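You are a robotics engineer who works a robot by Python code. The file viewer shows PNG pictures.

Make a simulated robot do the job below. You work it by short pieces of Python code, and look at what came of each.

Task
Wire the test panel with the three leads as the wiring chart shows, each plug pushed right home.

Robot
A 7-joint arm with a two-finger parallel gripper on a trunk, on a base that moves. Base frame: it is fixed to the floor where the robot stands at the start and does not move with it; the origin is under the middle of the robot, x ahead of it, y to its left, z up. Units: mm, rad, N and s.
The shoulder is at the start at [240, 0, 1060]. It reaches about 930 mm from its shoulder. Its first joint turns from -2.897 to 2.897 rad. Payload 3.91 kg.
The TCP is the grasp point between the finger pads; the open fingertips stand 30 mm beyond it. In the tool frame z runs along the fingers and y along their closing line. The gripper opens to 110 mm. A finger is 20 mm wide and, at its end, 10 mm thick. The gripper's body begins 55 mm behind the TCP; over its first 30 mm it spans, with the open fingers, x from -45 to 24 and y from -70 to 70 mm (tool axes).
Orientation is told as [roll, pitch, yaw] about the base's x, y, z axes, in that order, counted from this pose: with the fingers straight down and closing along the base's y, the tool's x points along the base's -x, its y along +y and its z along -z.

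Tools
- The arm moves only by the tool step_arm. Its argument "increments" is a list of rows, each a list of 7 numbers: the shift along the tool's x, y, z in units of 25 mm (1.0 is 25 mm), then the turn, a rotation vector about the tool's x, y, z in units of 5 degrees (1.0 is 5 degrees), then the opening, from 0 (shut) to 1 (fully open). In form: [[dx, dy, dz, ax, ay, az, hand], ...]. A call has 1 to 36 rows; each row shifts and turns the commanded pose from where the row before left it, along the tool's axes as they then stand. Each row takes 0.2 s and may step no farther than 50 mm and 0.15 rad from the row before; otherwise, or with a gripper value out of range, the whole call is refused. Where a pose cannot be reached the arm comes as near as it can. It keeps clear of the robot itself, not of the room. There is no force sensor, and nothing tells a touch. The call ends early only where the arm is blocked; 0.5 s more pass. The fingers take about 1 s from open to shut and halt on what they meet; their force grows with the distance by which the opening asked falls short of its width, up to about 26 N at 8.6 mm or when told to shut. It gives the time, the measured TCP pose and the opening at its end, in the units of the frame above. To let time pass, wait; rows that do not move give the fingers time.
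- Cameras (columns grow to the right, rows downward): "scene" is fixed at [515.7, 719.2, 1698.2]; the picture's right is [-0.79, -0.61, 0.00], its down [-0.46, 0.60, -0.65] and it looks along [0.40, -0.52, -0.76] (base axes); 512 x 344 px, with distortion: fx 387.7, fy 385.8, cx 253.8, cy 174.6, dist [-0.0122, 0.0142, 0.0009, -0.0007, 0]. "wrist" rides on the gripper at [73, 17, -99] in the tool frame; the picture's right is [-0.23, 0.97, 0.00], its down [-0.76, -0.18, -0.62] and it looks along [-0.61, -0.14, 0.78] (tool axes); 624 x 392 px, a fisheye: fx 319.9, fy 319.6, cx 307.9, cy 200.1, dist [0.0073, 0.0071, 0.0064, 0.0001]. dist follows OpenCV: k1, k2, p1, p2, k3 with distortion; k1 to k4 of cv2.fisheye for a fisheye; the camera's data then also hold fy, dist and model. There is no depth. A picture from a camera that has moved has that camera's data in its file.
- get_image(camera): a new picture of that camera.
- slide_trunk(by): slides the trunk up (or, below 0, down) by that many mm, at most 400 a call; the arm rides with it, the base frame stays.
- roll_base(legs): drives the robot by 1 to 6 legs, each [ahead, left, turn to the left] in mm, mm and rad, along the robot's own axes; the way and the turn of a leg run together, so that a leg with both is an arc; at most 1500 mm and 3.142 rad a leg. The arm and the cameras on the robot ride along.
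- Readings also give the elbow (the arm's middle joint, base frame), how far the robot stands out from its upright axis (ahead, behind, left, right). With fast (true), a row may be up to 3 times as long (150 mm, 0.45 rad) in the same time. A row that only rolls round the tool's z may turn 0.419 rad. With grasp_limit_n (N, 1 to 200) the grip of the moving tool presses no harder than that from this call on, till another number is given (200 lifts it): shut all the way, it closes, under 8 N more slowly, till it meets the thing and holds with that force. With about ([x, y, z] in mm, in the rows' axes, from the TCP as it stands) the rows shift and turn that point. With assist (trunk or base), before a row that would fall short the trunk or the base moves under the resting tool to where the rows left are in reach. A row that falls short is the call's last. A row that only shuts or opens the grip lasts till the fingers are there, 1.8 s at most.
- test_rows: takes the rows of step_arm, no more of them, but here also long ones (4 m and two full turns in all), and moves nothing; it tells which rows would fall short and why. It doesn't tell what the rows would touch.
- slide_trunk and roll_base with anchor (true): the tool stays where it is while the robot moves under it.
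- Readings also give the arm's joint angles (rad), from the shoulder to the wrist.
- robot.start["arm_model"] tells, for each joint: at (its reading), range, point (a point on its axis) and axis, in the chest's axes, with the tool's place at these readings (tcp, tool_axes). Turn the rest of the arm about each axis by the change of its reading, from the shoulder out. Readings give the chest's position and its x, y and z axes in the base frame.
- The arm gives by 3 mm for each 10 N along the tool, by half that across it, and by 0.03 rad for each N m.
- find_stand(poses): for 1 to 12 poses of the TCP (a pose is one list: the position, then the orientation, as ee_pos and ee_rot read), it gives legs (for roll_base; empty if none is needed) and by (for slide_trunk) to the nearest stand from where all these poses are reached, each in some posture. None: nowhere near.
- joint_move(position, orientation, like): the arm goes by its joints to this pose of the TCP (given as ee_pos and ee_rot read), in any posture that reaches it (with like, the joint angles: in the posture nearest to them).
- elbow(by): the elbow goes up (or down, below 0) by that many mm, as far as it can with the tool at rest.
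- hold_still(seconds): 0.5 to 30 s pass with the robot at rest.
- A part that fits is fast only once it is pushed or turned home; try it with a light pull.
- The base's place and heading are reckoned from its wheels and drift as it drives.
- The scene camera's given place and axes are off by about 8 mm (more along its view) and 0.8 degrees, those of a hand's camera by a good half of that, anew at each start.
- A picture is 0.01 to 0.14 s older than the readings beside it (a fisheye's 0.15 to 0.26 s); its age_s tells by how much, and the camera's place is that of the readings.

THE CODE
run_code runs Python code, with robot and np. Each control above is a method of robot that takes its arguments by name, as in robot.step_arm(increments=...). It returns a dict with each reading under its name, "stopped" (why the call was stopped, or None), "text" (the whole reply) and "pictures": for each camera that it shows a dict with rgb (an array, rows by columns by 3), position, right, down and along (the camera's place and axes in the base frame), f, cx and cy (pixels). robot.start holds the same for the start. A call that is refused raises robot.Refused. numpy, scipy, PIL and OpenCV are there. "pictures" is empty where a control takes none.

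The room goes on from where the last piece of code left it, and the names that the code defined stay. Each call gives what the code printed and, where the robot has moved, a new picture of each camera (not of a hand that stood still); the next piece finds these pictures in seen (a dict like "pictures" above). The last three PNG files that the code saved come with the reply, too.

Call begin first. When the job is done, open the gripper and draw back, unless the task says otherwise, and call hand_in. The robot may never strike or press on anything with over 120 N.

Request:
begin()

```text
The code runs in /workdir/runs/start0.
time_s: 0.0
ee_pos: [452.9, -163.3, 1122.9]
ee_rot: [-0.001, -0.001, 0.0]
gripper_width: 110.1
joint angles: [-0.504, 1.801, 0.808, 2.236, 0.869, 1.97, 1.169]
elbow: [554.8, 145.5, 1165.9]
trunk travel left (down, up): [-575.0, 107.0]
robot x, y, heading: [-3.7, 0.6, 0.0]
stands out: [630.0, 340.0, 340.0, 340.0]
chest position: [140.2, 0.2, 1059.7]
chest axes: [[1.0, 0.0, 0.0], [0.0, 1.0, 0.0], [0.0, 0.0, 1.0]]
at 0 s; pictures: scene, wrist
```

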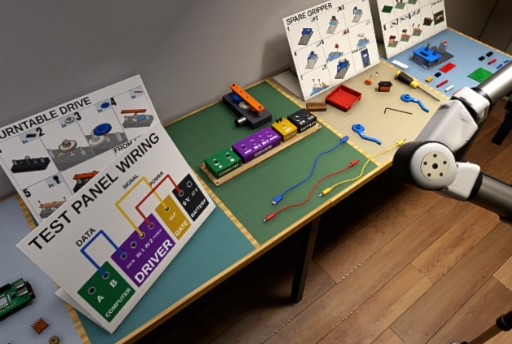

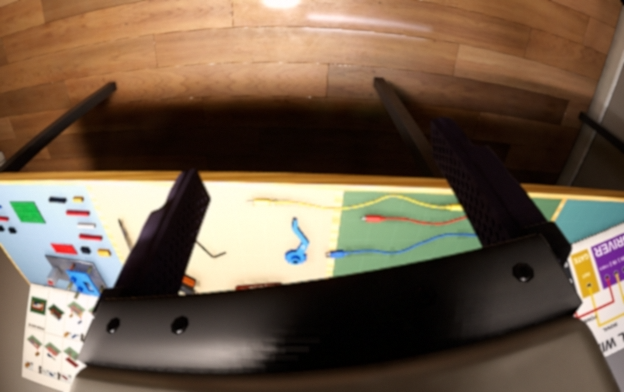

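```python
import cv2, json
from PIL import Image
print(robot.start.keys())
print(robot.start['text'])
print(robot.start['arm_model'])
for k,v in robot.start['pictures'].items():
    print(k,{a:b for a,b in v.items() if a!='rgb'})
im=robot.start['pictures']['scene']['rgb']
Image.fromarray(im).resize((1536,1032),Image.LANCZOS).save('s.png')
```

```text
dict_keys(['stopped', 'text', 'time_s', 'ee_pos', 'ee_rot', 'gripper_width', 'joint angles', 'elbow', 'trunk travel left (down, up)', 'robot x, y, heading', 'stands out', 'chest position', 'chest axes', 'pictures', 'arm_model'])
time_s: 0.0
ee_pos: [452.9, -163.3, 1122.9]
ee_rot: [-0.001, -0.001, 0.0]
gripper_width: 110.1
joint angles: [-0.504, 1.801, 0.808, 2.236, 0.869, 1.97, 1.169]
elbow: [554.8, 145.5, 1165.9]
trunk travel left (down, up): [-575.0, 107.0]
robot x, y, heading: [-3.7, 0.6, 0.0]
stands out: [630.0, 340.0, 340.0, 340.0]
chest position: [140.2, 0.2, 1059.7]
chest axes: [[1.0, 0.0, 0.0], [0.0, 1.0, 0.0], [0.0, 0.0, 1.0]]
{'at': [-0.50492, 1.80153, 0.80739, 2.23577, 0.86865, 1.96978, 1.17007], 'range': [[-2.86234, 2.86234], [-1.15192, 2.16421], [-2.56563, 2.56563], [0.03491, 2.56563], [-2.86234, 2.86234], [-2.00713, 2.00713], [-3.00197, 3.00197]], 'point': [[100.0, 0.0, 100.0], [100.0, 0.0, 0.0], [192.0, 50.9, 24.7], [414.2, 144.5, 106.1], [401.0, 44.5, 171.8], [313.0, -163.2, 267.0], [313.0, -163.2, 197.0]], 'axis': [[0.0, 0.0, -1.0], [0.4838, -0.8752, 0.0], [0.852, 0.471, 0.2287], [0.4791, -0.5252, -0.7033], [-0.3596, -0.8484, 0.3885], [0.9207, -0.3902, 0.0002], [0.0001, -0.0002, -1.0]], 'slides': [False, False, False, False, False, False, False], 'tcp': [313.0, -163.3, 62.0], 'tool_axes': [[-1.0, 0.0, -0.0001], [0.0, 1.0, -0.0002], [0.0001, -0.0002, -1.0]]}
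scene {'position': array([ 515.7,  719.2, 1698.2]), 'right': array([-0.7931, -0.6091,  0.    ]), 'down': array([-0.4613,  0.6006, -0.653 ]), 'along': array([ 0.3978, -0.5179, -0.7573]), 'f': 387.7, 'cx': 253.8, 'cy': 174.6, 'fy': 385.8, 'dist': array([-0.0122,  0.0142,  0.0009, -0.0007,  0.    ]), 'model': 'radial', 'age_s': 0.026}
wrist {'position': array([ 379. , -146.5, 1221.3]), 'right': array([2.275e-01, 9.737e-01, 4.000e-04]), 'down': array([ 0.7602, -0.1779,  0.6248]), 'along': array([ 0.6085, -0.1418, -0.7808]), 'f': 319.9, 'cx': 307.9, 'cy': 200.1, 'fy': 319.6, 'dist': array([0.0073, 0.0071, 0.0064, 0.0001]), 'model': 'fisheye', 'age_s': 0.174}
at 0 s; pictures: s.png
```

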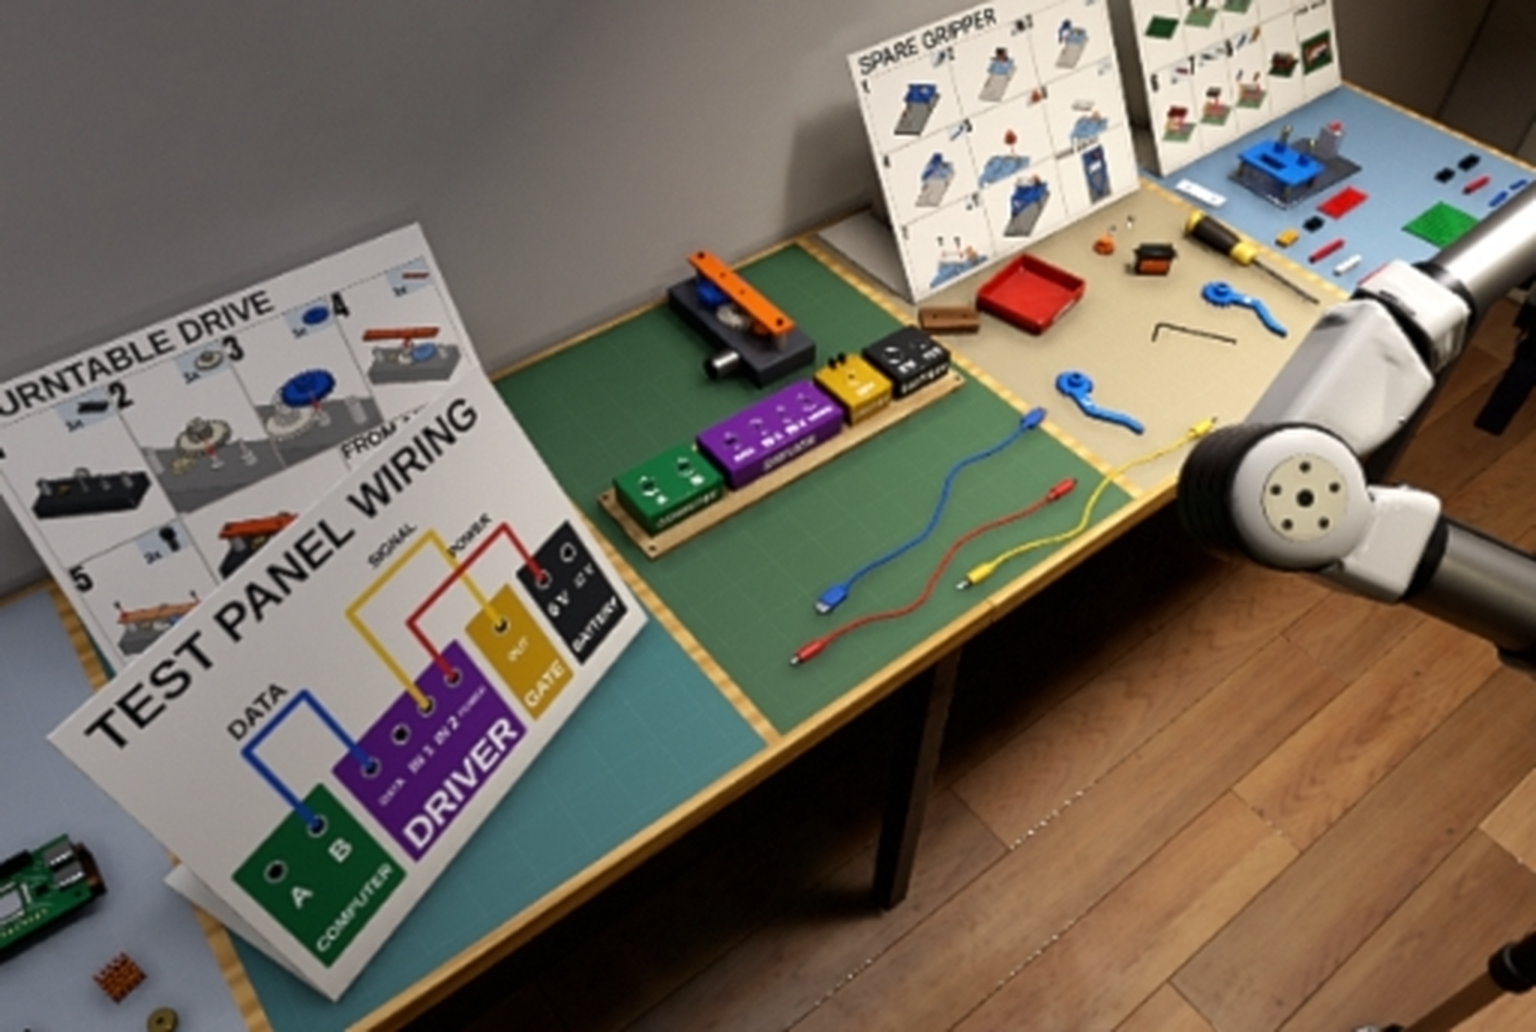

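```python
from scipy.spatial.transform import Rotation as Rot
np.set_printoptions(precision=3,suppress=True,linewidth=160)
R0=np.diag([-1.,1,-1])
def rpy2R(r): return Rot.from_euler('xyz',r).as_matrix()@R0
def R2rpy(R): return Rot.from_matrix(R@R0.T).as_euler('xyz')
def camK(c): return np.array([[c['f'],0,c['cx']],[0,c['fy'],c['cy']],[0,0,1.]])
def camR(c):
    M=np.array([c['right'],c['down'],c['along']]).T
    u,s,vt=np.linalg.svd(M); return u@vt
def ray_c(c,uv):
    p=np.array(uv,float).reshape(-1,1,2)
    if c['model']=='fisheye':
        x=(p[:,0,0]-c['cx'])/c['f']; y=(p[:,0,1]-c['cy'])/c['fy']
        td=np.hypot(x,y); t=td.copy(); k=c['dist']
        for i in range(20):
            t=td/(1+k[0]*t**2+k[1]*t**4+k[2]*t**6+k[3]*t**8)
        s=np.sin(t)/np.maximum(td,1e-9)
        d=np.stack([x*s,y*s,np.cos(t)],1)
    else:
        q=cv2.undistortPoints(p,camK(c),np.array(c['dist']))[:,0]
        d=np.c_[q,np.ones(len(q))]; d/=np.linalg.norm(d,axis=1)[:,None]
    return d
def ray(c,uv):
    d=ray_c(c,uv)@camR(c).T
    return d[0] if np.ndim(uv)==1 else d
def proj_c(c,Q):
    Q=np.array(Q,float).reshape(-1,3)
    if c['model']=='fisheye':
        r=np.hypot(Q[:,0],Q[:,1]); t=np.arctan2(r,Q[:,2]); k=c['dist']
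        td=t*(1+k[0]*t**2+k[1]*t**4+k[2]*t**6+k[3]*t**8); s=td/np.maximum(r,1e-9)
        return np.stack([c['cx']+c['f']*Q[:,0]*s,c['cy']+c['fy']*Q[:,1]*s],1)
    return cv2.projectPoints(Q,np.zeros(3),np.zeros(3),camK(c),np.array(c['dist']))[0][:,0]
def proj(c,P):
    Q=(np.array(P,float).reshape(-1,3)-c['position'])@camR(c)
    o=proj_c(c,Q); return o[0] if np.ndim(P)==1 else o
def onz(c,uv,z):
    d=ray(c,uv); p=np.array(c['position'])
    if d.ndim==1: return p+d*(z-p[2])/d[2]
    return p+d*((z-p[2])/d[:,2])[:,None]
def tri(obs):
    A=np.zeros((3,3));b=np.zeros(3)
    for c,uv in obs:
        d=ray(c,uv);M=np.eye(3)-np.outer(d,d);A+=M;b+=M@c['position']
    P=np.linalg.solve(A,b)
    return P,[np.round(proj(c,P)-uv,1).tolist() for c,uv in obs]
S0=robot.start['pictures']['scene'];W0=robot.start['pictures']['wrist']
print(tri([(S0,(1062/3,488/3)),(W0,(374,218))]))
print(tri([(S0,(1034/3,415/3)),(W0,(338,253))]))
print(tri([(S0,(1205/3,427/3)),(W0,(265,201))]))
print(tri([(S0,(1075/3,385/3)),(W0,(295,257))]))
```

```text
(array([ 765.083, -117.569,  809.853]), [[-0.0, -0.0], [0.0, -0.1]])
(array([ 840.357, -194.919,  810.599]), [[0.0, 0.3], [-0.1, 0.4]])
(array([ 683.42 , -290.206,  812.853]), [[0.0, 0.1], [-0.1, 0.2]])
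(array([ 832.364, -276.944,  805.827]), [[-0.1, -1.0], [0.6, -1.5]])
at 0 s; pictures: none, as the robot has not moved
```

```python
for n,uv,z in [('blueL',(830,598),810),('blueR',(1034,415),810),('redL',(808,652),810),('redR',(1062,488),810),('yelL',(977,574),810),('yelR',(1205,427),810),
  ('A',(648,483),840),('B',(685,462),840),('DATA',(731,438),840),('IN1',(762,423),840),('IN2',(786,410),840),('POW',(810,399),840),('OUT',(853,369),840),('6V',(893,352),840),('12V',(920,339),840),
  ('edge1',(775,750),805),('edge2',(1140,510),805),('chartBR',(648,612),805),('chartBL',(335,1000),805),('boardFL',(650,560),810),('boardFR',(966,380),810),('back',(805,240),805),('grip chart',(915,303),805)]:
    print(n,onz(S0,np.array(uv)/3,z))
```

```text
blueL [872.925 146.466 810.   ]
blueR [ 841.307 -196.586  810.   ]
redL [852.828 209.825 810.   ]
redR [ 764.959 -117.331  810.   ]
yelL [776.464  35.389 810.   ]
yelR [ 684.206 -293.838  810.   ]
A [1089.982  158.553  840.   ]
B [1079.376  113.397  840.   ]
DATA [1063.759   57.574  840.   ]
IN1 [1051.812   20.133  840.   ]
IN2 [1043.644  -11.206  840.   ]
POW [1033.449  -40.674  840.   ]
OUT [1024.301 -108.773  840.   ]
6V [1005.046 -159.612  840.   ]
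12V [ 993.153 -197.046  840.   ]
edge1 [816.819 307.725 805.   ]
edge2 [ 688.153 -143.389  805.   ]
chartBR [1002.592  262.377  805.   ]
chartBL [949.885 678.08  805.   ]
boardFL [1040.24   215.798  810.   ]
boardFR [ 930.18  -200.307  810.   ]
back [1235.764 -310.623  805.   ]
grip chart [1053.71  -287.864  805.   ]
at 0 s; pictures: none, as the robot has not moved
```

```python
AM=robot.start['arm_model']
q0=np.array(AM['at']);QR=np.array(AM['range']);PT=np.array(AM['point']);AX=np.array(AM['axis']);AX/=np.linalg.norm(AX,axis=1)[:,None]
TCP0=np.array(AM['tcp']);TA=np.array(AM['tool_axes']).T
def fk(q,full=False):
    R=np.eye(3);t=np.zeros(3);pts=[];axs=[]
    for i in range(7):
        pts.append(R@PT[i]+t);axs.append(R@AX[i])
        Ri=Rot.from_rotvec(AX[i]*(q[i]-q0[i])).as_matrix()
        t=t+R@(PT[i]-Ri@PT[i]);R=R@Ri
    if full: return R@TCP0+t,R@TA,np.array(pts),np.array(axs)
    return R@TCP0+t,R@TA
def ik(p,R,qi,it=100):
    q=np.array(qi,float)
    for k in range(it):
        pp,RR,pts,axs=fk(q,True)
        e=np.r_[(p-pp)/300,Rot.from_matrix(R@RR.T).as_rotvec()]
        J=np.vstack([np.cross(axs,pp-pts).T/300,axs.T])
        Jp=J.T@np.linalg.inv(J@J.T+1e-3*np.eye(6))
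        mid=QR.mean(1);hw=(QR[:,1]-QR[:,0])/2
        g=-((q-mid)/hw)**5*0.3
        dq=Jp@e+(np.eye(7)-Jp@J)@g*(1 if k<it-15 else 0)
        dq*=min(1,0.3/np.abs(dq).max()) if np.abs(dq).max()>0 else 1
        q=np.clip(q+dq,QR[:,0],QR[:,1])
    pp,RR,pts,axs=fk(q,True)
    return q,np.linalg.norm(p-pp)+300*np.linalg.norm(Rot.from_matrix(R@RR.T).as_rotvec()),pts
UP=np.array([0,0,1.])
def Rpick(a,th):
    a=np.array([a[0],a[1],0.]);a/=np.linalg.norm(a)
    z=-UP*np.cos(th)+a*np.sin(th);x=a*np.cos(th)+UP*np.sin(th);return np.c_[x,np.cross(z,x),z]
# table coords: n (ahead), u (left)
for nb,ub,zc in [(130,200,1060),(130,200,1150),(200,200,1150),(60,200,1150)]:
    print('base',nb,ub,zc)
    ch=np.array([nb+144,ub,zc])
    for name,p,R in [('bL',(800,381,830),Rpick([0,1],.785)),('bR',(860,42,830),Rpick([0,-1],.785)),('rL',(762,436,830),Rpick([0,1],.785)),('yR',(738,-94,830),Rpick([0,-1],.785)),('yL',(738,247,830),Rpick([0,1],.785)),
        ('B',(990,406,890),Rpick([-1,0],-.785)),('6V',(990,123,890),Rpick([-1,0],-.785)),('Brev',(1020,406,890),Rpick([1,0],-.785))]:
        q,e,pts=ik(np.array(p)-ch,R,q0)
        print(name,q,round(e,1),'elbow',pts[3]+ch)
```

```text
base 130 200 1060
bL [-0.741  2.164  2.362  2.042  1.667  1.35   3.002] 181.6 elbow [ 621.312  392.718 1240.431]
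bR [-0.909  1.215  1.518  1.836  1.386  1.108  0.767] 0.0 elbow [609.582 445.021 936.21 ]
rL [-0.836  2.164  2.441  2.134  1.731  1.25   3.002] 210.1 elbow [ 601.081  417.482 1238.872]
yR [-0.733  1.187  1.613  2.157  1.772  0.973  0.202] 0.0 elbow [645.333 396.76  923.904]
yL [-0.65   2.004  2.099  2.21   1.602  1.684  3.002] 79.4 elbow [ 658.595  378.018 1194.812]
B [-1.278  1.668  1.716  1.753  1.986  0.742  2.432] 0.0 elbow [ 511.072  533.446 1089.723]
6V [-0.776  1.649  1.692  1.893  2.302  1.149  1.807] 0.0 elbow [ 654.848  426.766 1083.656]
Brev [-0.231  1.274 -0.218  0.113  0.09   2.007  2.908] 823.5 elbow [717.248 288.483 987.798]
base 130 200 1150
bL [-0.547  2.053  2.566  1.948  1.713  1.196  3.002] 162.8 elbow [ 668.109  356.866 1290.543]
bR [-0.924  1.046  1.596  1.746  1.51   1.087  0.889] 0.0 elbow [589.597 427.082 968.865]
rL [-0.668  2.101  2.566  2.044  1.817  1.122  3.002] 187.9 elbow [ 641.498  386.524 1306.567]
yR [-0.792  0.986  1.743  2.062  1.915  0.957  0.354] 0.0 elbow [607.149 386.851 946.071]
yL [-0.464  1.921  2.377  2.113  1.68   1.496  3.002] 48.5 elbow [ 695.138  333.401 1249.667]
B [-1.24   1.581  1.874  1.705  2.181  0.623  2.31 ] 0.0 elbow [ 522.809  529.643 1142.959]
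6V [-0.746  1.545  1.849  1.845  2.484  1.068  1.707] 0.0 elbow [ 661.087  419.263 1130.941]
Brev [-0.265  1.021 -0.096  0.37   0.241  1.899  2.96 ] 887.9 elbow [687.148 288.419 991.944]
base 200 200 1150
bL [-0.6    2.096  2.566  2.17   1.815  1.201  3.002] 117.1 elbow [ 724.191  368.47  1304.823]
bR [-1.089  1.02   1.715  1.989  1.613  1.065  0.77 ] 0.0 elbow [615.884 453.221 957.144]
rL [-0.752  2.129  2.566  2.253  1.966  1.157  3.002] 142.5 elbow [ 691.702  405.334 1315.352]
yR [-0.883  0.945  1.872  2.253  2.094  0.981  0.197] 0.0 elbow [651.504 399.284 930.714]
yL [-0.572  1.824  2.305  2.308  1.771  1.64   2.996] 0.0 elbow [ 756.133  370.03  1217.243]
B [-1.429  1.548  1.859  1.939  2.295  0.691  2.267] 0.0 elbow [ 528.306  551.304 1131.664]
6V [-0.836  1.55   1.878  2.083  2.562  1.181  1.595] 0.0 elbow [ 710.175  444.303 1131.96 ]
Brev [-0.052  1.434 -1.563  0.445 -1.245  1.993  0.583] 59.1 elbow [ 798.36   253.848 1101.08 ]
base 60 200 1150
bL [-0.509  1.971  2.566  1.704  1.661  1.233  3.002] 195.2 elbow [ 613.01   350.473 1262.828]
bR [-0.749  1.09   1.497  1.463  1.405  1.116  1.031] 0.0 elbow [562.575 392.49  985.85 ]
rL [-0.613  2.029  2.566  1.808  1.717  1.144  3.002] 223.2 elbow [ 589.835  377.56  1282.778]
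yR [-0.688  1.022  1.632  1.845  1.753  0.955  0.524] 0.0 elbow [562.854 367.032 960.386]
yL [-0.405  1.917  2.404  1.893  1.632  1.459  3.002] 101.7 elbow [ 632.756  315.052 1247.682]
B [-1.049  1.589  1.895  1.428  2.001  0.558  2.446] 0.0 elbow [ 512.5    495.574 1145.291]
6V [-0.63   1.546  1.84   1.573  2.385  0.946  1.831] 0.0 elbow [ 614.628  384.479 1131.664]
Brev [-0.303  1.058 -0.049  0.335  0.419  1.91   2.939] 926.9 elbow [ 619.439  300.506 1004.199]
at 0 s; pictures: none, as the robot has not moved
```

```python
ANG=-0.279
N=np.array([np.cos(ANG),np.sin(ANG),0]);U=np.array([-np.sin(ANG),np.cos(ANG),0])
p=150*N+200*U
r=robot.roll_base(legs=[[0,0,ANG],[150,200,0]])
print(r['text'])
```

```text
time_s: 3.2
ee_pos: [591.3, -129.8, 1122.3]
ee_rot: [0.001, 0.001, -0.277]
gripper_width: 110.1
joint angles: [-0.504, 1.801, 0.808, 2.236, 0.869, 1.969, 1.169]
elbow: [775.8, 139.4, 1163.8]
trunk travel left (down, up): [-575.0, 107.0]
robot x, y, heading: [197.2, 149.9, -0.279]
stands out: [630.0, 340.0, 340.0, 340.0]
chest position: [334.8, 113.0, 1060.0]
chest axes: [[0.9619, -0.2735, 0.0002], [0.2735, 0.9619, 0.0005], [-0.0003, -0.0004, 1.0]]
at 3 s; pictures: scene, wrist
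```

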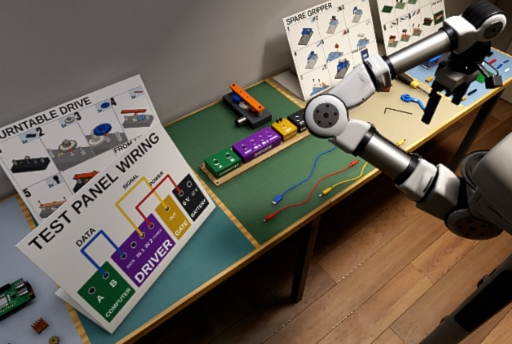

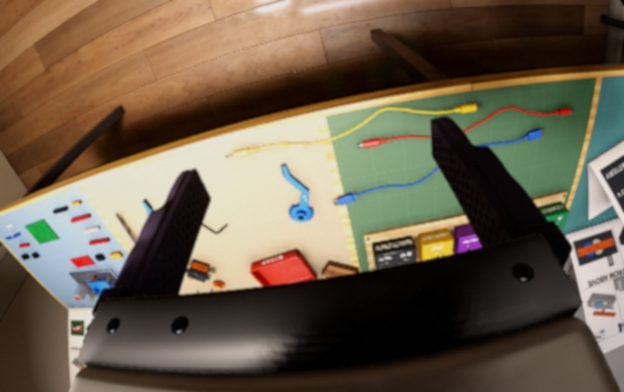

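```python
T=np.c_[N,U,UP]   # table coords -> base
ST={'r':r,'grip':1.0}
LOG=[]
def pose():
    r=ST['r'];return T.T@np.array(r['ee_pos']),T.T@rpy2R(r['ee_rot'])
def upd(r,pr=True):
    ST['r']=r
    if pr:
        p,R=pose();print('t',r['time_s'],'p',p,'z',R[:,2],'x',R[:,0],'w',r['gripper_width'],'q',np.array(r['joint angles']),'stop',r['stopped'])
    return r
def mkrows(p0,Ra,wps,g,step=25,astep=0.1):
    rows=[]
    for p1,Rb in wps:
        p1=np.array(p1,float)
        rv=Rot.from_matrix(Ra.T@Rb).as_rotvec()
        n=max(1,int(np.ceil(max(np.linalg.norm(p1-p0)/step,np.linalg.norm(rv)/astep))))
        Rc=Ra
        for i in range(n):
            d=Rc.T@(p1-p0)/n
            rows.append(list(d/25)+list(rv/n/np.radians(5))+[g])
            Rc=Rc@Rot.from_rotvec(rv/n).as_matrix()
        p0,Ra=p1,Rb
    return [[float(x) for x in row] for row in rows]
def run(rows,pr=True,**kw):
    for i in range(0,len(rows),36):
        r=robot.step_arm(increments=rows[i:i+36],**kw);upd(r,pr and i+36>=len(rows))
        if r['stopped']: print('STOPPED',r['text']);break
    return r
def goto(p=None,R=None,g=None,step=25,astep=0.1,pr=True,**kw):
    p0,Ra=pose()
    if g is not None: ST['grip']=g
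    return run(mkrows(p0,Ra,[(p0 if p is None else p,Ra if R is None else R)],ST['grip'],step,astep),pr,**kw)
def test(p,R):
    p0,Ra=pose();r=robot.test_rows(increments=mkrows(p0,Ra,[(p,R)],ST['grip'],45,0.14)[:36]);print(r['text'])
def tcam(c):
    c=dict(c)
    for k in ['position','right','down','along']: c[k]=T.T@np.array(c[k])
    return c
def snap(cam='wrist'):
    r=robot.get_image(camera=cam);c=tcam(r['pictures'][cam])
    if 'ee_pos' in r: ST['r']={**ST['r'],**r}
    c['tp'],c['tR']=pose();c['w']=ST['r']['gripper_width'];LOG.append(c);c['id']=len(LOG)-1;return c
def show(c,name='a.png',box=None,s=3,rot=False,marks=None,grid=True,gam=1.0):
    im=c['rgb']
    if box is None: box=(0,0,im.shape[1],im.shape[0])
    x0,y0,x1,y1=[int(round(v)) for v in box];x0=max(x0,0);y0=max(y0,0);x1=min(x1,im.shape[1]);y1=min(y1,im.shape[0])
    o=cv2.resize(im[y0:y1,x0:x1],None,fx=s,fy=s,interpolation=cv2.INTER_CUBIC)
    if gam!=1: o=(255*(o/255.)**gam).astype(np.uint8)
    o=np.ascontiguousarray(o)
    if marks is not None:
        for m in marks:
            cv2.circle(o,(int(round((m[0]-x0+.5)*s-.5)),int(round((m[1]-y0+.5)*s-.5))),2,(255,0,255),-1)
    if rot: o=np.ascontiguousarray(o[::-1,::-1])
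    elif grid:
        st=10 if s>=5 else (20 if s>=3 else 50)
        for x in range((x0//st+1)*st,x1,st):
            X=int((x-x0+.5)*s);cv2.line(o,(X,0),(X,8),(0,255,255),1);cv2.putText(o,str(x),(X-12,20),0,0.38,(0,255,255),1)
        for y in range((y0//st+1)*st,y1,st):
            Y=int((y-y0+.5)*s);cv2.line(o,(0,Y),(8,Y),(0,255,255),1);cv2.putText(o,str(y),(10,Y+4),0,0.38,(0,255,255),1)
    if name: Image.fromarray(o).save(name)
    return o
Rfwd=lambda th: Rpick([-1,0],-th)
print(pose())
test([930,260,1000],Rfwd(-0.3))
```

```text
(array([ 604.181,   38.06 , 1122.3  ]), array([[-1.   , -0.002, -0.001],
       [-0.002,  1.   ,  0.001],
       [ 0.001,  0.001, -1.   ]]))
every row is in reach
at 3 s; pictures: scene, wrist
```

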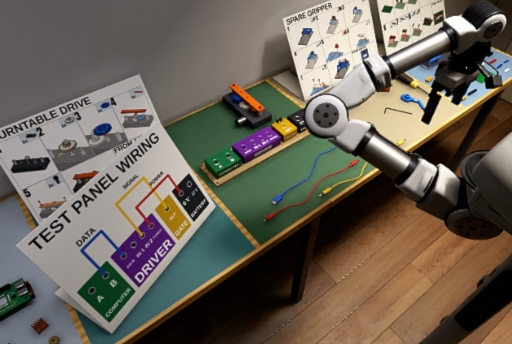

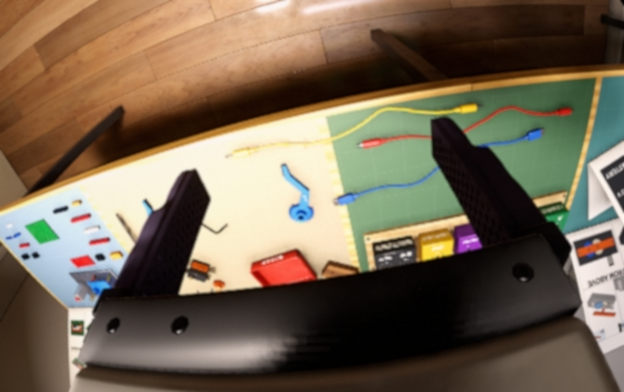

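```python
goto([900,250,1050],Rfwd(0))
goto([1010,260,950],Rfwd(0))
c=snap();show(c,s=2,rot=True);print(c['id'])
```

```text
t 7.0 p [ 898.588  251.491 1049.7  ] z [-0.001  0.001 -1.   ] x [-1.    -0.002  0.001] w 110.1 q [-0.951  1.862  1.337  1.62   1.262  1.778  2.405] stop None
t 8.6 p [1012.4    258.713  951.3  ] z [-0.005 -0.001 -1.   ] x [-1.    -0.001  0.005] w 110.1 q [-0.703  1.726  1.524  1.213  1.438  1.67   2.621] stop None
0
at 9 s; pictures: scene, wrist, a.png
```

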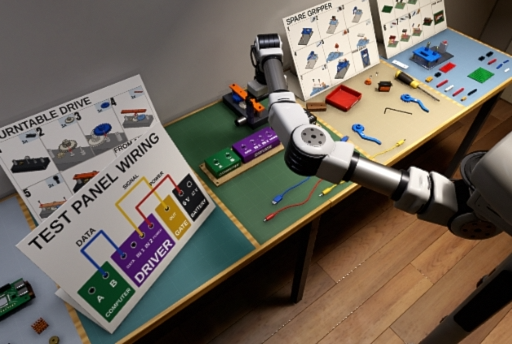

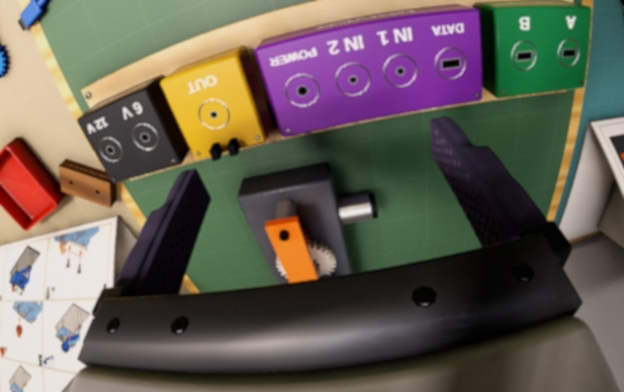

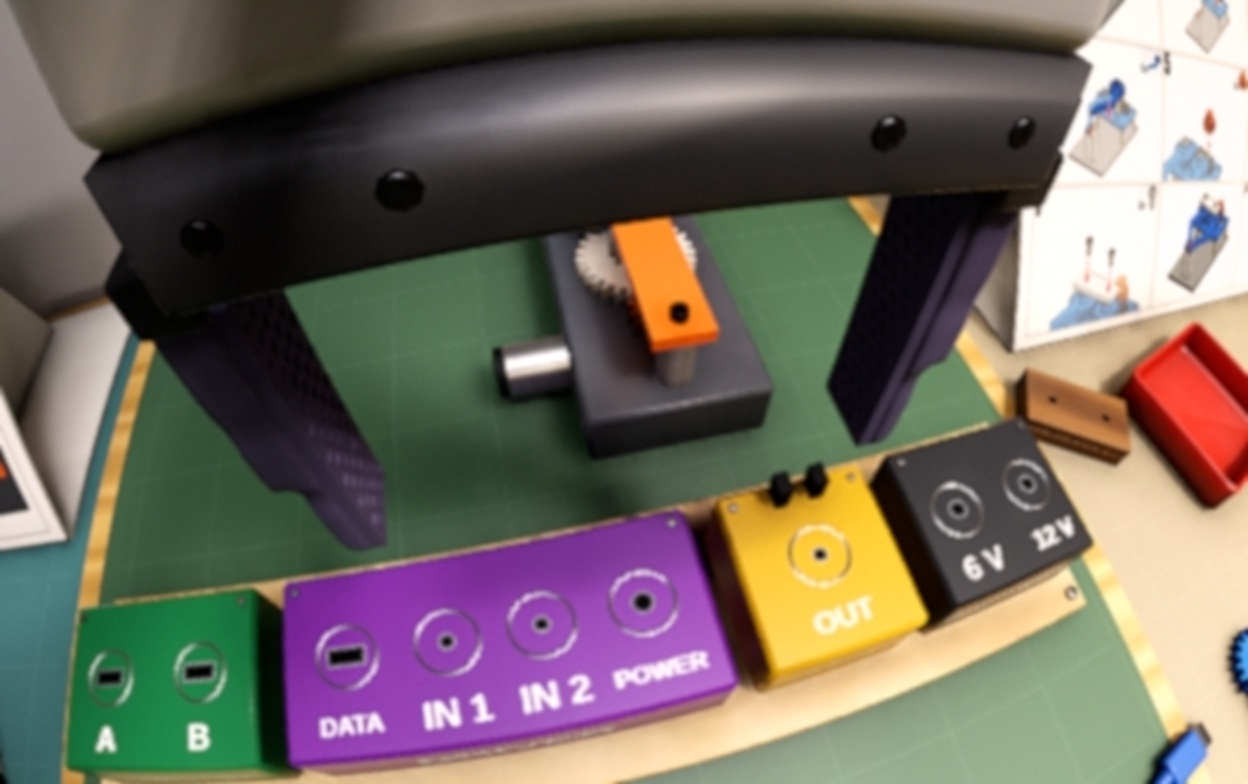

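```python
for i in range(2):
    run([[0,0,0,0,0,0,1.0]])
run([[0,0.4,0,0,0,0,1.0]]);run([[0,-0.4,0,0,0,0,1.0]])
run([[0,0.4,0,0,0,0,1.0]]);run([[0,-0.4,0,0,0,0,1.0]])
goto([1040,365,900],Rfwd(0))
c=snap();show(c,s=2,rot=False);print(c['id'])
```

```text
t 8.9 p [1012.427  258.617  951.1  ] z [ 0.    -0.002 -1.   ] x [-1.    -0.002  0.   ] w 110.1 q [-0.703  1.726  1.524  1.216  1.44   1.669  2.62 ] stop None
t 9.2 p [1012.304  258.686  951.3  ] z [ 0.    -0.002 -1.   ] x [-1.    -0.002  0.   ] w 110.1 q [-0.705  1.726  1.524  1.216  1.44   1.667  2.62 ] stop None
t 10.0 p [1011.831  267.6    951.1  ] z [ 0.    -0.002 -1.   ] x [-1.    -0.002  0.   ] w 110.1 q [-0.719  1.726  1.524  1.215  1.44   1.669  2.637] stop None
t 10.6 p [1013.004  259.511  950.6  ] z [ 0.    -0.002 -1.   ] x [-1.    -0.002  0.   ] w 110.1 q [-0.705  1.728  1.525  1.218  1.44   1.667  2.618] stop None
t 11.2 p [1010.223  268.492  950.5  ] z [ 0.    -0.002 -1.   ] x [-1.    -0.002  0.   ] w 110.1 q [-0.721  1.726  1.524  1.216  1.44   1.669  2.635] stop None
t 11.8 p [1011.356  257.998  950.   ] z [ 0.    -0.002 -1.   ] x [-1.    -0.002  0.   ] w 110.1 q [-0.707  1.728  1.524  1.223  1.44   1.667  2.615] stop None
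t 13.4 p [1039.81   366.739  898.   ] z [-0.003 -0.004 -1.   ] x [-1.     0.008  0.003] w 110.1 q [-0.726  1.651  1.58   0.955  1.497  1.611  2.92 ] stop None
1
at 13 s; pictures: scene, wrist, a.png
```

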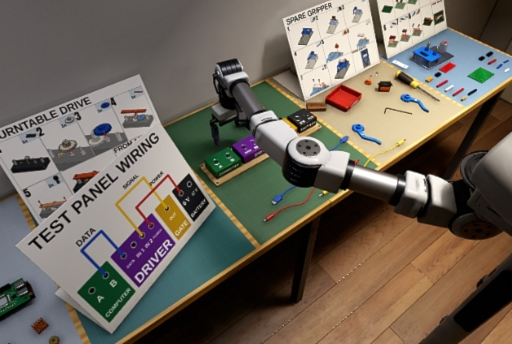

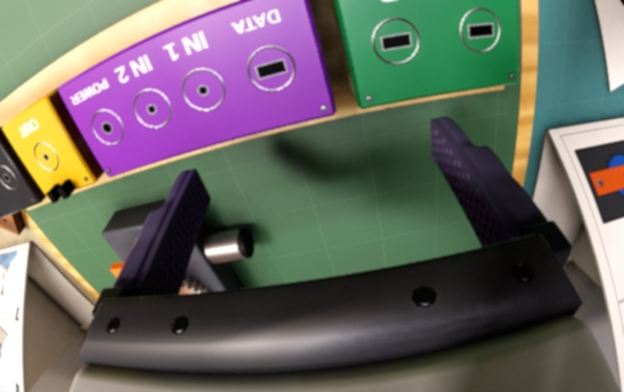

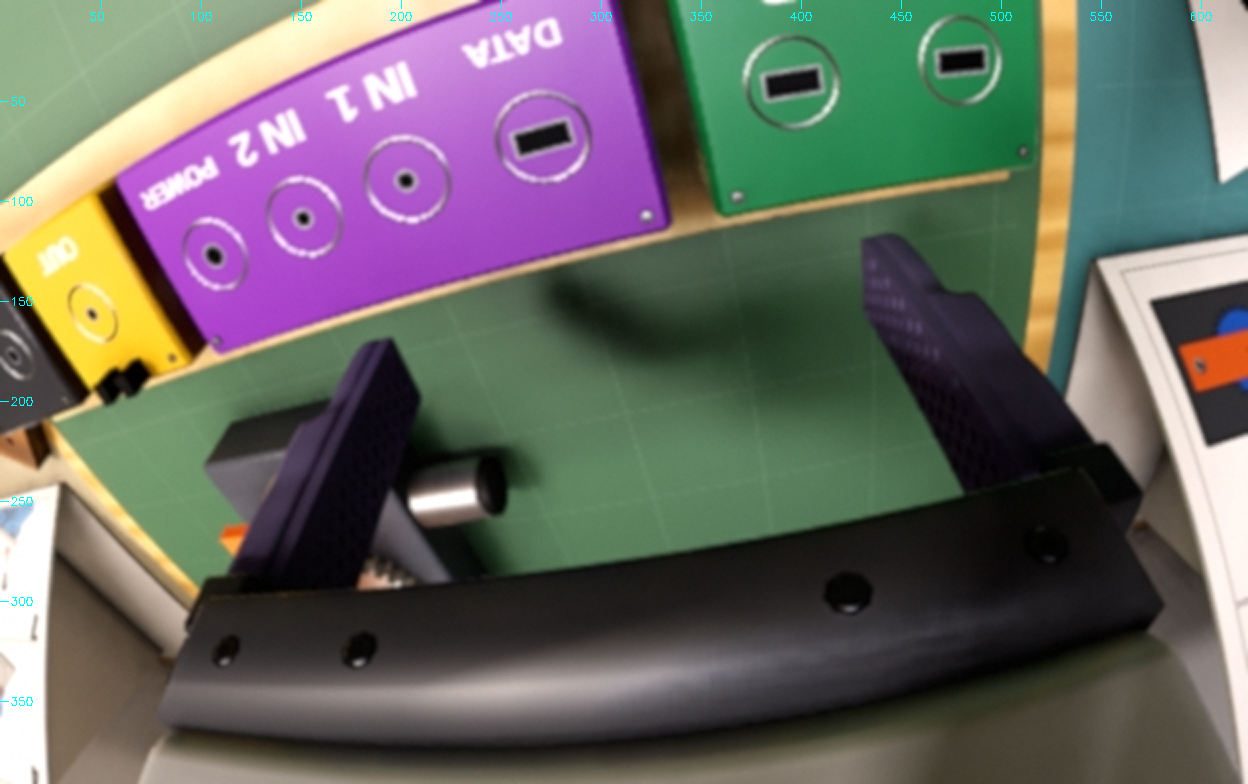

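```python
show(LOG[1],'a.png',box=(230,0,520,110),s=5,gam=0.5)
goto([1000,330,940],Rfwd(0.3))
c=snap();print(c['id'])
goto([985,330,915],Rfwd(0.7))
c=snap();print(c['id'])
o=np.vstack([show(LOG[2],None,s=2),show(LOG[3],None,s=2)]);Image.fromarray(o).save('b.png')
```

```text
t 14.8 p [1000.099  327.797  942.1  ] z [ 0.299  0.002 -0.954] x [-0.954 -0.004 -0.299] w 110.1 q [-1.     1.698  1.501  1.536  1.604  1.386  2.587] stop None
2
t 16.0 p [984.094 331.014 916.1  ] z [ 0.643  0.006 -0.765] x [-0.765  0.002 -0.643] w 110.1 q [-1.213  1.597  1.555  1.888  2.026  1.052  2.337] stop None
3
at 16 s; pictures: scene, wrist, a.png, b.png
```

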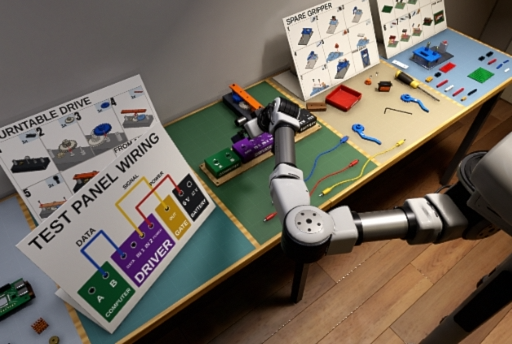

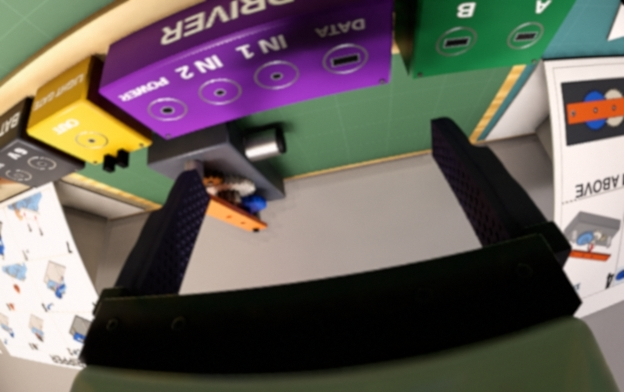

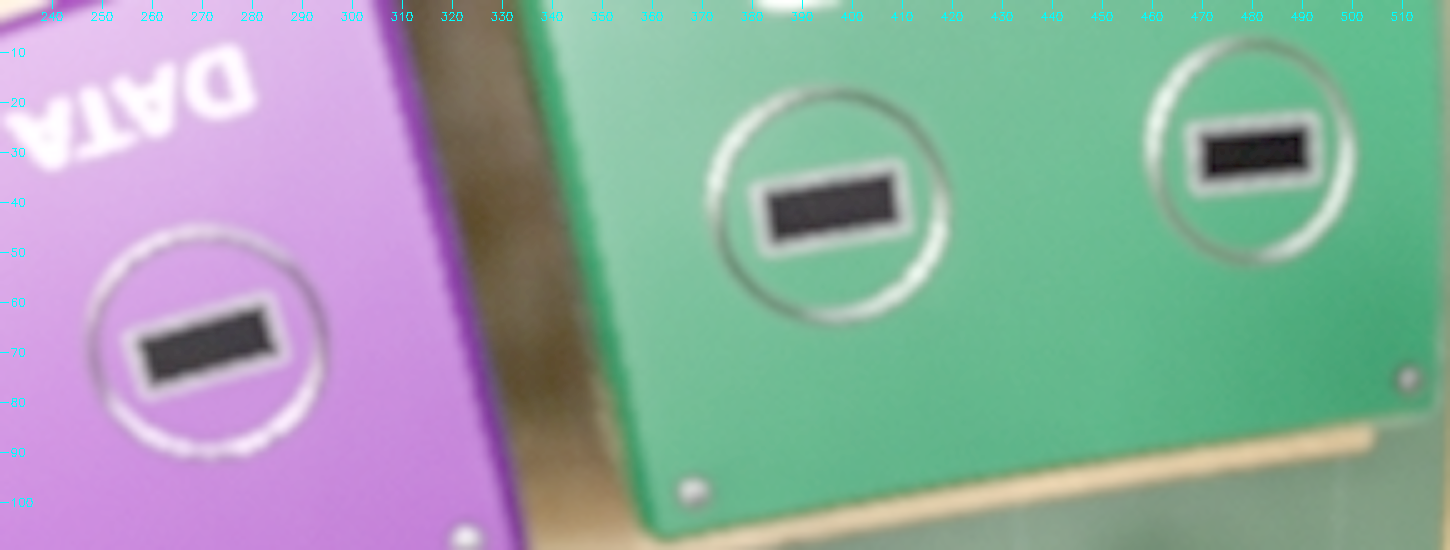

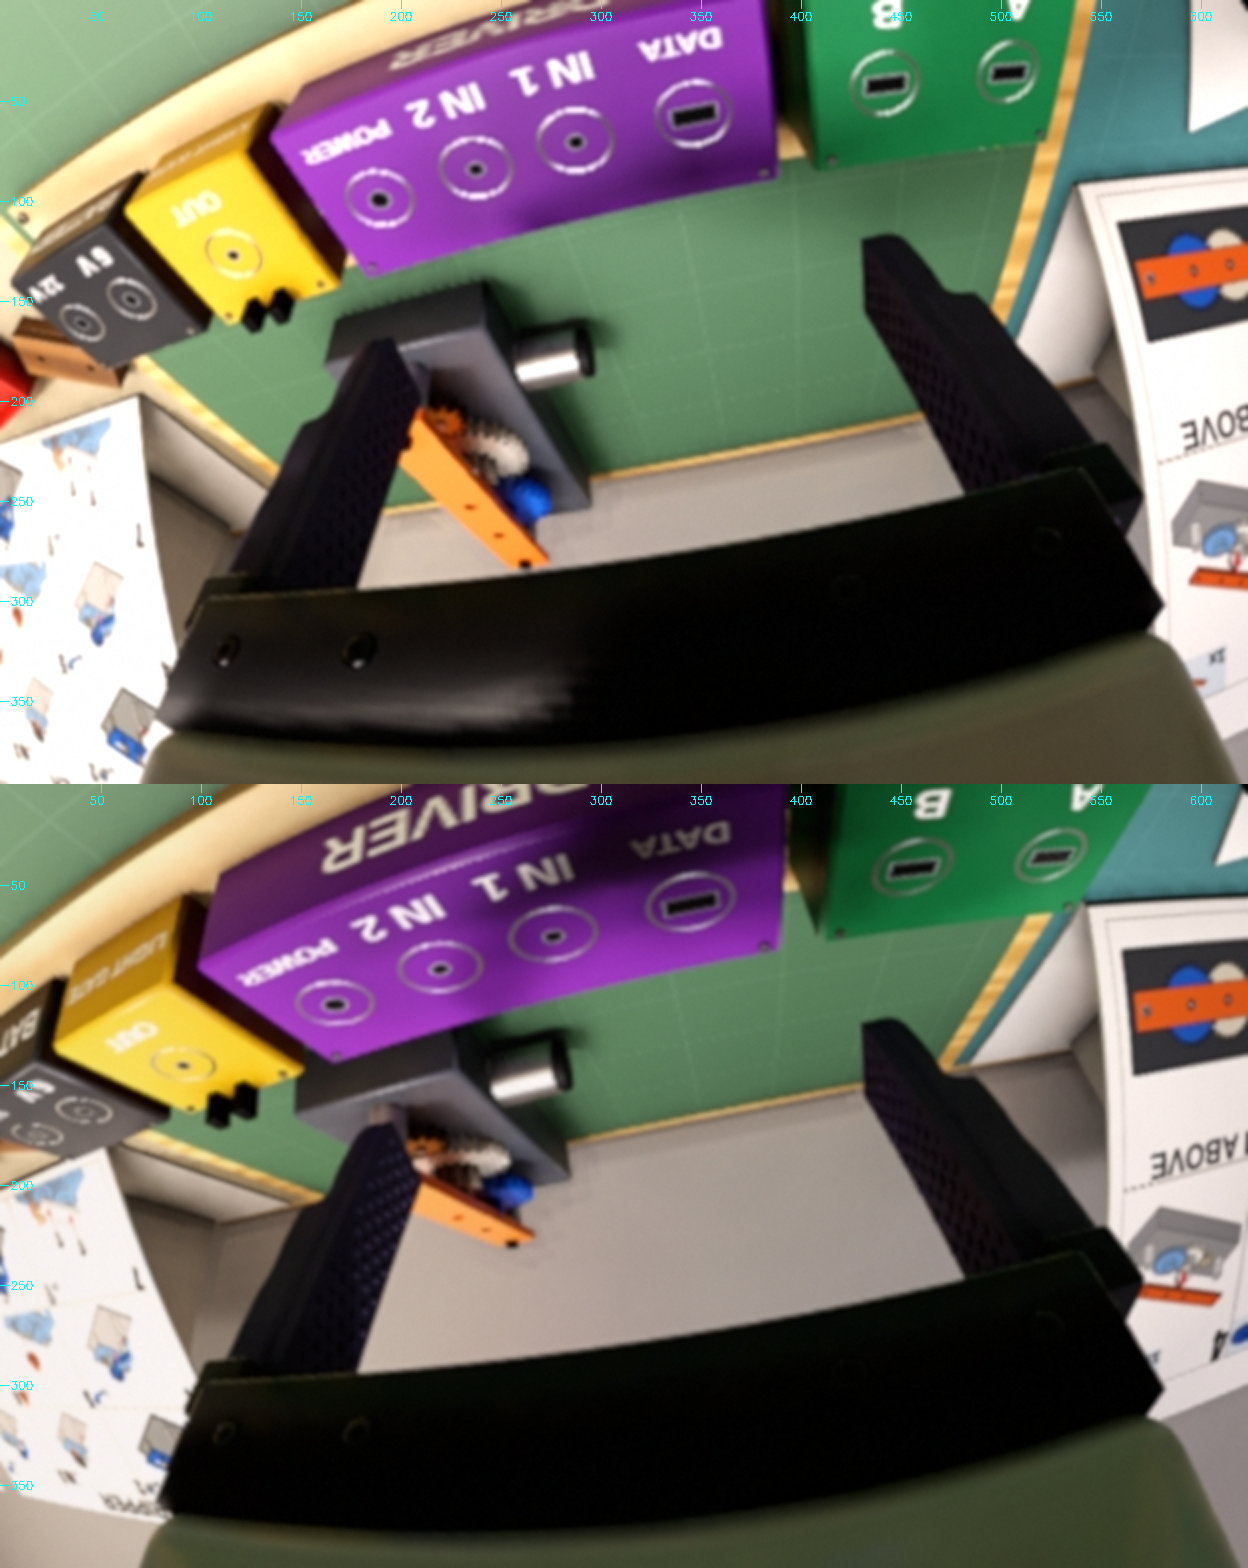

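```python
def Rz(a): return Rot.from_rotvec([0,0,a]).as_matrix()
ids=[]
for p,R in [([970,180,915],Rfwd(0.7)),([1000,150,930],Rfwd(0.2)),([990,220,960],Rz(0.7)@Rfwd(0.1)),([1000,300,960],Rz(1.5)@Rfwd(0.0)),([1000,200,950],Rz(1.5)@Rfwd(-0.4))]:
    goto(p,R);c=snap();ids.append(c['id'])
print(ids)
o=np.vstack([np.hstack([show(LOG[i],None,s=1) for i in ids[:2]]),np.hstack([show(LOG[i],None,s=1) for i in ids[2:4]])]);Image.fromarray(o).save('b.png')
```

```text
t 17.7 p [971.235 177.642 913.5  ] z [ 0.647 -0.002 -0.762] x [-0.762  0.002 -0.647] w 110.1 q [-0.949  1.641  1.56   2.002  2.14   1.223  1.976] stop None
t 19.5 p [1000.566  150.781  932.4  ] z [ 0.19  -0.005 -0.982] x [-0.982  0.003 -0.19 ] w 110.1 q [-0.66   1.707  1.503  1.484  1.58   1.517  2.316] stop None
t 21.5 p [988.856 219.618 958.6  ] z [ 0.084  0.069 -0.994] x [-0.76  -0.64  -0.109] w 110.1 q [-0.731  1.768  1.517  1.426  1.491  1.632  1.744] stop None
t 23.7 p [1000.117  301.589  960.6  ] z [-0.003 -0.002 -1.   ] x [-0.063 -0.998  0.002] w 110.1 q [-0.789  1.761  1.529  1.232  1.401  1.674  1.178] stop None
t 25.3 p [998.237 200.669 950.3  ] z [-0.024 -0.391 -0.92 ] x [-0.073 -0.917  0.391] w 110.1 q [-0.75   1.616  1.396  1.258  1.222  1.567  1.107] stop None
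[4, 5, 6, 7, 8]
at 25 s; pictures: scene, wrist, b.png
```

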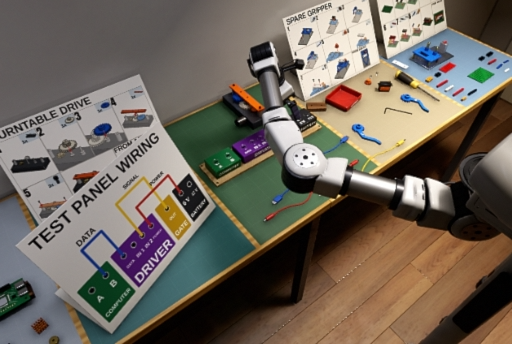

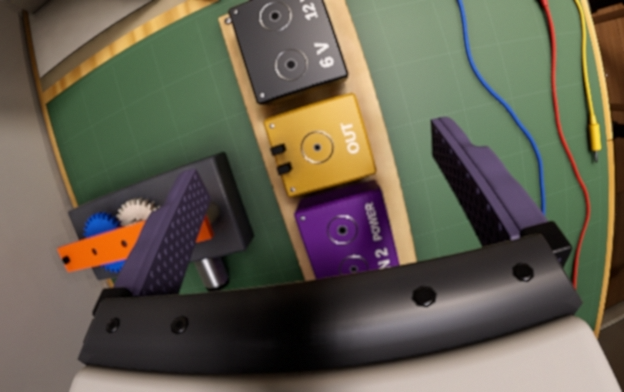

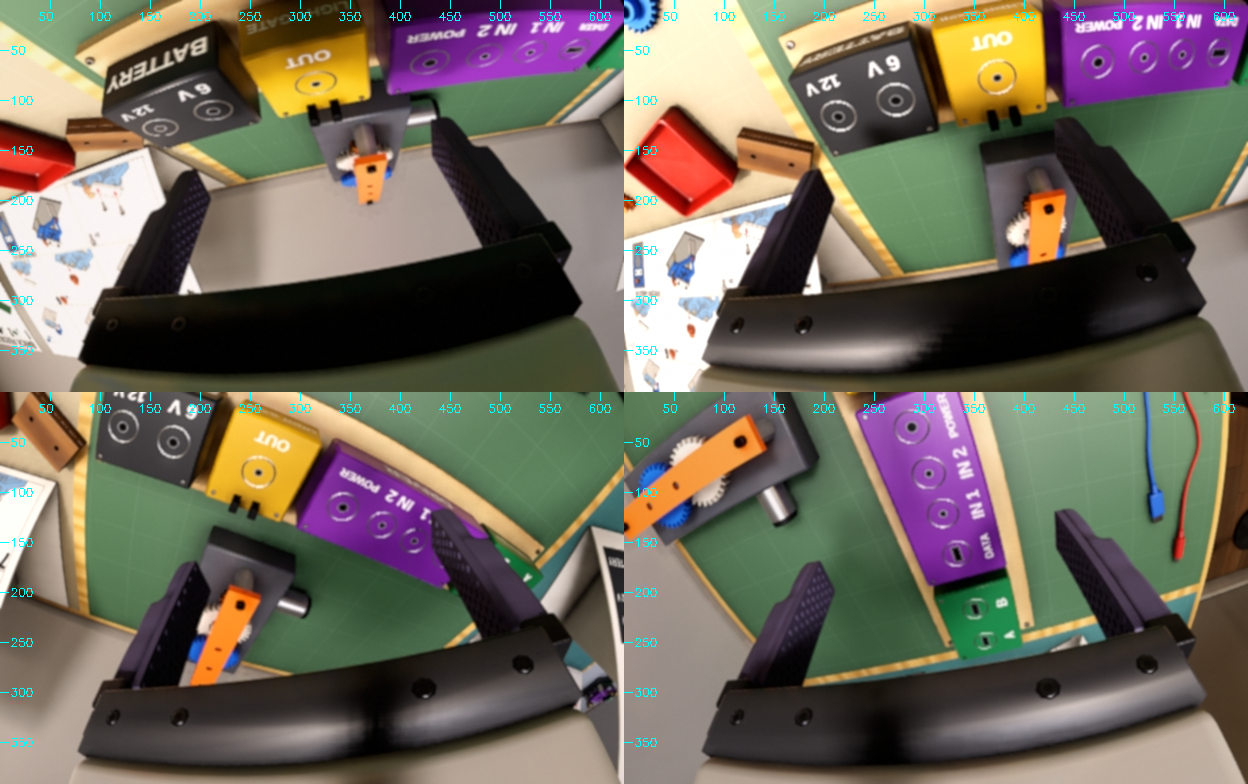

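```python
from scipy.optimize import least_squares
for c in LOG[:4]: print(c['tR'].T@(c['position']-c['tp']), Rot.from_matrix(c['tR'].T@camR(c)).as_rotvec())
CP0=np.mean([c['tR'].T@(c['position']-c['tp']) for c in LOG],0)
CR0=Rot.from_matrix([c['tR'].T@camR(c) for c in LOG]).mean().as_matrix()
OB={0:dict(A=(569,53),B=(524,56),DATA=(451,64),IN1=(400,71),IN2=(353,79),POW=(302,91),OUT=(214,114),V6=(145,137),V12=(110,150)),
1:dict(A=(480,30),B=(396,41),DATA=(271,68),IN1=(203,90),IN2=(151,109),POW=(107,127),OUT=(46,157)),
2:dict(A=(504,36),B=(442,41),DATA=(346,57),IN1=(288,71),IN2=(237,84),POW=(190,100),OUT=(116,127),V6=(65,149),V12=(41,161)),
3:dict(A=(525,36),B=(456,42),DATA=(345,59),IN1=(276,76),IN2=(220,92),POW=(167,110),OUT=(91,140)),
4:dict(OUT=(316,84),POW=(430,63),IN2=(486,56),IN1=(533,51),DATA=(573,49),V6=(213,111),V12=(160,128)),
5:dict(V12=(214,117),V6=(272,101),OUT=(373,78),POW=(474,62),IN2=(520,58),IN1=(558,55),DATA=(595,53)),
6:dict(V12=(123,35),V6=(173,50),OUT=(258,80),POW=(343,115),IN2=(382,133),IN1=(414,149)),
7:dict(POW=(287,35),IN2=(305,81),IN1=(319,121),DATA=(332,161),B=(351,217),A=(361,248)),
8:dict(V12=(275,16),V6=(291,64),OUT=(317,147),POW=(342,230))}
from scipy import ndimage as ndi
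def darkc(c,uv,rad=8):
    g=c['rgb'].astype(float).max(2);x,y=int(round(uv[0])),int(round(uv[1]))
    x0,y0=max(x-rad,0),max(y-rad,0);s=4
    w=cv2.resize(g[y0:y+rad+1,x0:x+rad+1],None,fx=s,fy=s,interpolation=cv2.INTER_CUBIC)
    cx,cy=int((x-x0+.5)*s),int((y-y0+.5)*s)
    sub=w[cy-2*s:cy+2*s,cx-2*s:cx+2*s];iy,ix=np.unravel_index(sub.argmin(),sub.shape);iy+=cy-2*s;ix+=cx-2*s
    lo=w[iy,ix];best=None
    for f in [0.45,0.35,0.25,0.15]:
        th=lo+f*(np.percentile(w,85)-lo)
        lab,n=ndi.label(w<th);m=lab==lab[iy,ix]
        if not(m[0].any() or m[-1].any() or m[:,0].any() or m[:,-1].any()):
            yy,xx=np.nonzero(m);return np.array([(xx.mean()+.5)/s-.5+x0,(yy.mean()+.5)/s-.5+y0])
    return None
OBS=[]
for i,d in OB.items():
    for k,uv in d.items():
        q=darkc(LOG[i],uv,22 if k in('A','B','DATA') else 8)
        if q is None or np.linalg.norm(q-uv)>2: print('bad',i,k,uv,q);continue
        OBS.append((i,k,q))
def ba(OBS,sp=0.6,sr=0.002):
    names=sorted({k for _,k,_ in OBS});ims=sorted({i for i,_,_ in OBS})
    P0=np.array([tri([(LOG[i],q) for i,kk,q in OBS if kk==k])[0] for k in names])
    def unpack(x): return x[:3],x[3:6],x[6:6+3*len(names)].reshape(-1,3),x[6+3*len(names):].reshape(-1,6)
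    def f(x):
        dp,dr,P,E=unpack(x);res=[]
        CRm=CR0@Rot.from_rotvec(dr).as_matrix()
        for j,i in enumerate(ims):
            c=LOG[i];tR=Rot.from_rotvec(E[j,3:]).as_matrix()@c['tR'];cp=c['tp']+E[j,:3]+tR@(CP0+dp)
            ob=[(names.index(k),q) for ii,k,q in OBS if ii==i]
            res.append(((proj_c(c,(P[[a for a,_ in ob]]-cp)@(tR@CRm))-np.array([q for _,q in ob]))/0.25).ravel())
        return np.r_[np.concatenate(res),(E[:,:3]/sp).ravel(),(E[:,3:]/sr).ravel(),dp/4,dr/0.01]
    s=least_squares(f,np.r_[np.zeros(6),P0.ravel(),np.zeros(6*len(ims))],x_scale='jac')
    dp,dr,P,E=unpack(s.x);cov=np.linalg.inv(s.jac.T@s.jac)
    print('rms px',np.sqrt(np.mean(s.fun[:2*len(OBS)]**2))*.25,'dp',dp,'dr',dr,'sd',np.sqrt(np.diag(cov))[:9]);print(E*[1,1,1,1000,1000,1000])
    return dp,dr,dict(zip(names,P)),dict(zip(ims,E))
dp,dr,SK,EE=ba(OBS)
for k,v in SK.items(): print(k,v)
```

```text
[ 74.293  16.901 -98.647] [-0.479 -0.605  1.721]
[  73.274   17.578 -100.052] [-0.482 -0.601  1.724]
[ 73.95   17.93  -99.376] [-0.477 -0.603  1.723]
[ 73.085  16.71  -97.897] [-0.478 -0.606  1.725]
bad 4 IN1 (533, 51) [529.973  51.982]
rms px 0.08407631008760104 dp [ 1.899 -0.04   2.442] dr [ 0.005 -0.008  0.002] sd [0.642 0.591 0.919 0.003 0.002 0.002 0.609 0.853 0.951]
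[[-1.269 -0.51   0.751 -1.572  1.596  2.237]
 [ 1.484 -0.185 -1.19   0.888 -1.423  3.849]
 [-0.633  0.355 -0.361  0.564  0.693  0.793]
 [-0.296 -0.464  0.34   0.339  0.191 -1.237]
 [-0.546  3.504  1.654  2.615 -0.145  1.636]
 [ 0.287 -1.96  -0.754 -1.655 -0.264  0.236]
 [ 0.662  0.037 -0.579  0.218 -0.763 -0.06 ]
 [ 0.008 -0.255 -0.066  0.582  0.014 -6.836]
 [ 0.302 -0.523  0.205 -0.873 -0.369  1.307]]
A [997.838 460.478 843.933]
B [998.544 416.567 843.798]
DATA [999.474 356.602 843.657]
IN1 [1000.002  320.353  843.677]
IN2 [1000.484  288.155  843.635]
OUT [1001.901  188.99   843.622]
POW [1001.012  253.787  843.546]
V12 [1003.233   88.433  843.664]
V6 [1002.748  127.065  843.563]
at 25 s; pictures: none, as the robot has not moved
```

```python
for c in LOG:
    c['tp_r'],c['tR_r']=c['tp'],c['tR']
    c['tR']=camR(c)@CR0.T;c['tp']=c['position']-c['tR']@CP0
    print(c['id'],c['tp']-c['tp_r'],Rot.from_matrix(c['tR']@c['tR_r'].T).as_rotvec()*1000,c['age_s'])
dp,dr,SK,EE=ba(OBS)
for k,v in SK.items(): print(k,v)
r=robot.get_image(camera='wrist');print(r.keys(),r['text'])
```

```text
0 [-0.357 -0.034 -0.071] [-0.987 -0.983  1.666] 0.176
1 [0.643 1.08  1.229] [ 3.77  -0.777  1.185] 0.186
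2 [-0.443  0.903  0.326] [-0.817  1.877 -0.068] 0.196
3 [ 1.107 -0.539 -0.208] [ 0.397 -0.254 -2.545] 0.191
4 [-0.125  0.347  1.179] [ 0.348 -1.782 -2.738] 0.199
5 [-0.707 -0.767 -1.108] [ 0.26   1.876 -0.666] 0.174
6 [ 0.31   0.357 -0.325] [ 0.897 -1.51   0.104] 0.197
7 [ 0.943  0.284 -1.042] [-1.983 -0.361  1.063] 0.17
8 [ 0.063 -0.861  1.076] [0.337 1.742 0.335] 0.196
rms px 0.08668593848621681 dp [2.751 0.441 1.005] dr [-0.001 -0.007  0.006] sd [0.641 0.592 0.919 0.003 0.002 0.002 0.61  0.853 0.95 ]
[[-1.51  -0.326  0.953 -0.051  1.898  0.801]
 [ 1.055 -0.863 -1.887 -0.493 -1.503  3.443]
 [ 0.129 -0.138 -0.404  1.243 -0.122  0.179]
 [-0.501  0.493  0.96   0.039  0.231 -0.337]
 [-0.369  3.223  0.398  1.681  0.139  1.719]
 [ 0.597 -1.506  0.054 -0.973 -0.576  0.641]
 [ 0.172 -0.419 -0.279 -1.446 -0.191  0.364]
 [-0.142 -0.01   0.614  1.695  0.242 -6.979]
 [ 0.569 -0.455 -0.409 -0.81  -0.667  1.731]]
A [998.497 461.867 845.907]
B [999.078 417.83  845.605]
DATA [999.825 357.694 845.272]
IN1 [1000.256  321.35   845.155]
IN2 [1000.648  289.064  844.987]
OUT [1001.81   189.511  844.54 ]
POW [1001.084  254.604  844.763]
V12 [1002.763   88.54   844.315]
V6 [1002.421  127.312  844.324]
dict_keys(['stopped', 'text', 'taken', 'pictures']) taken
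at 25 s; pictures: none, as the robot has not moved
```

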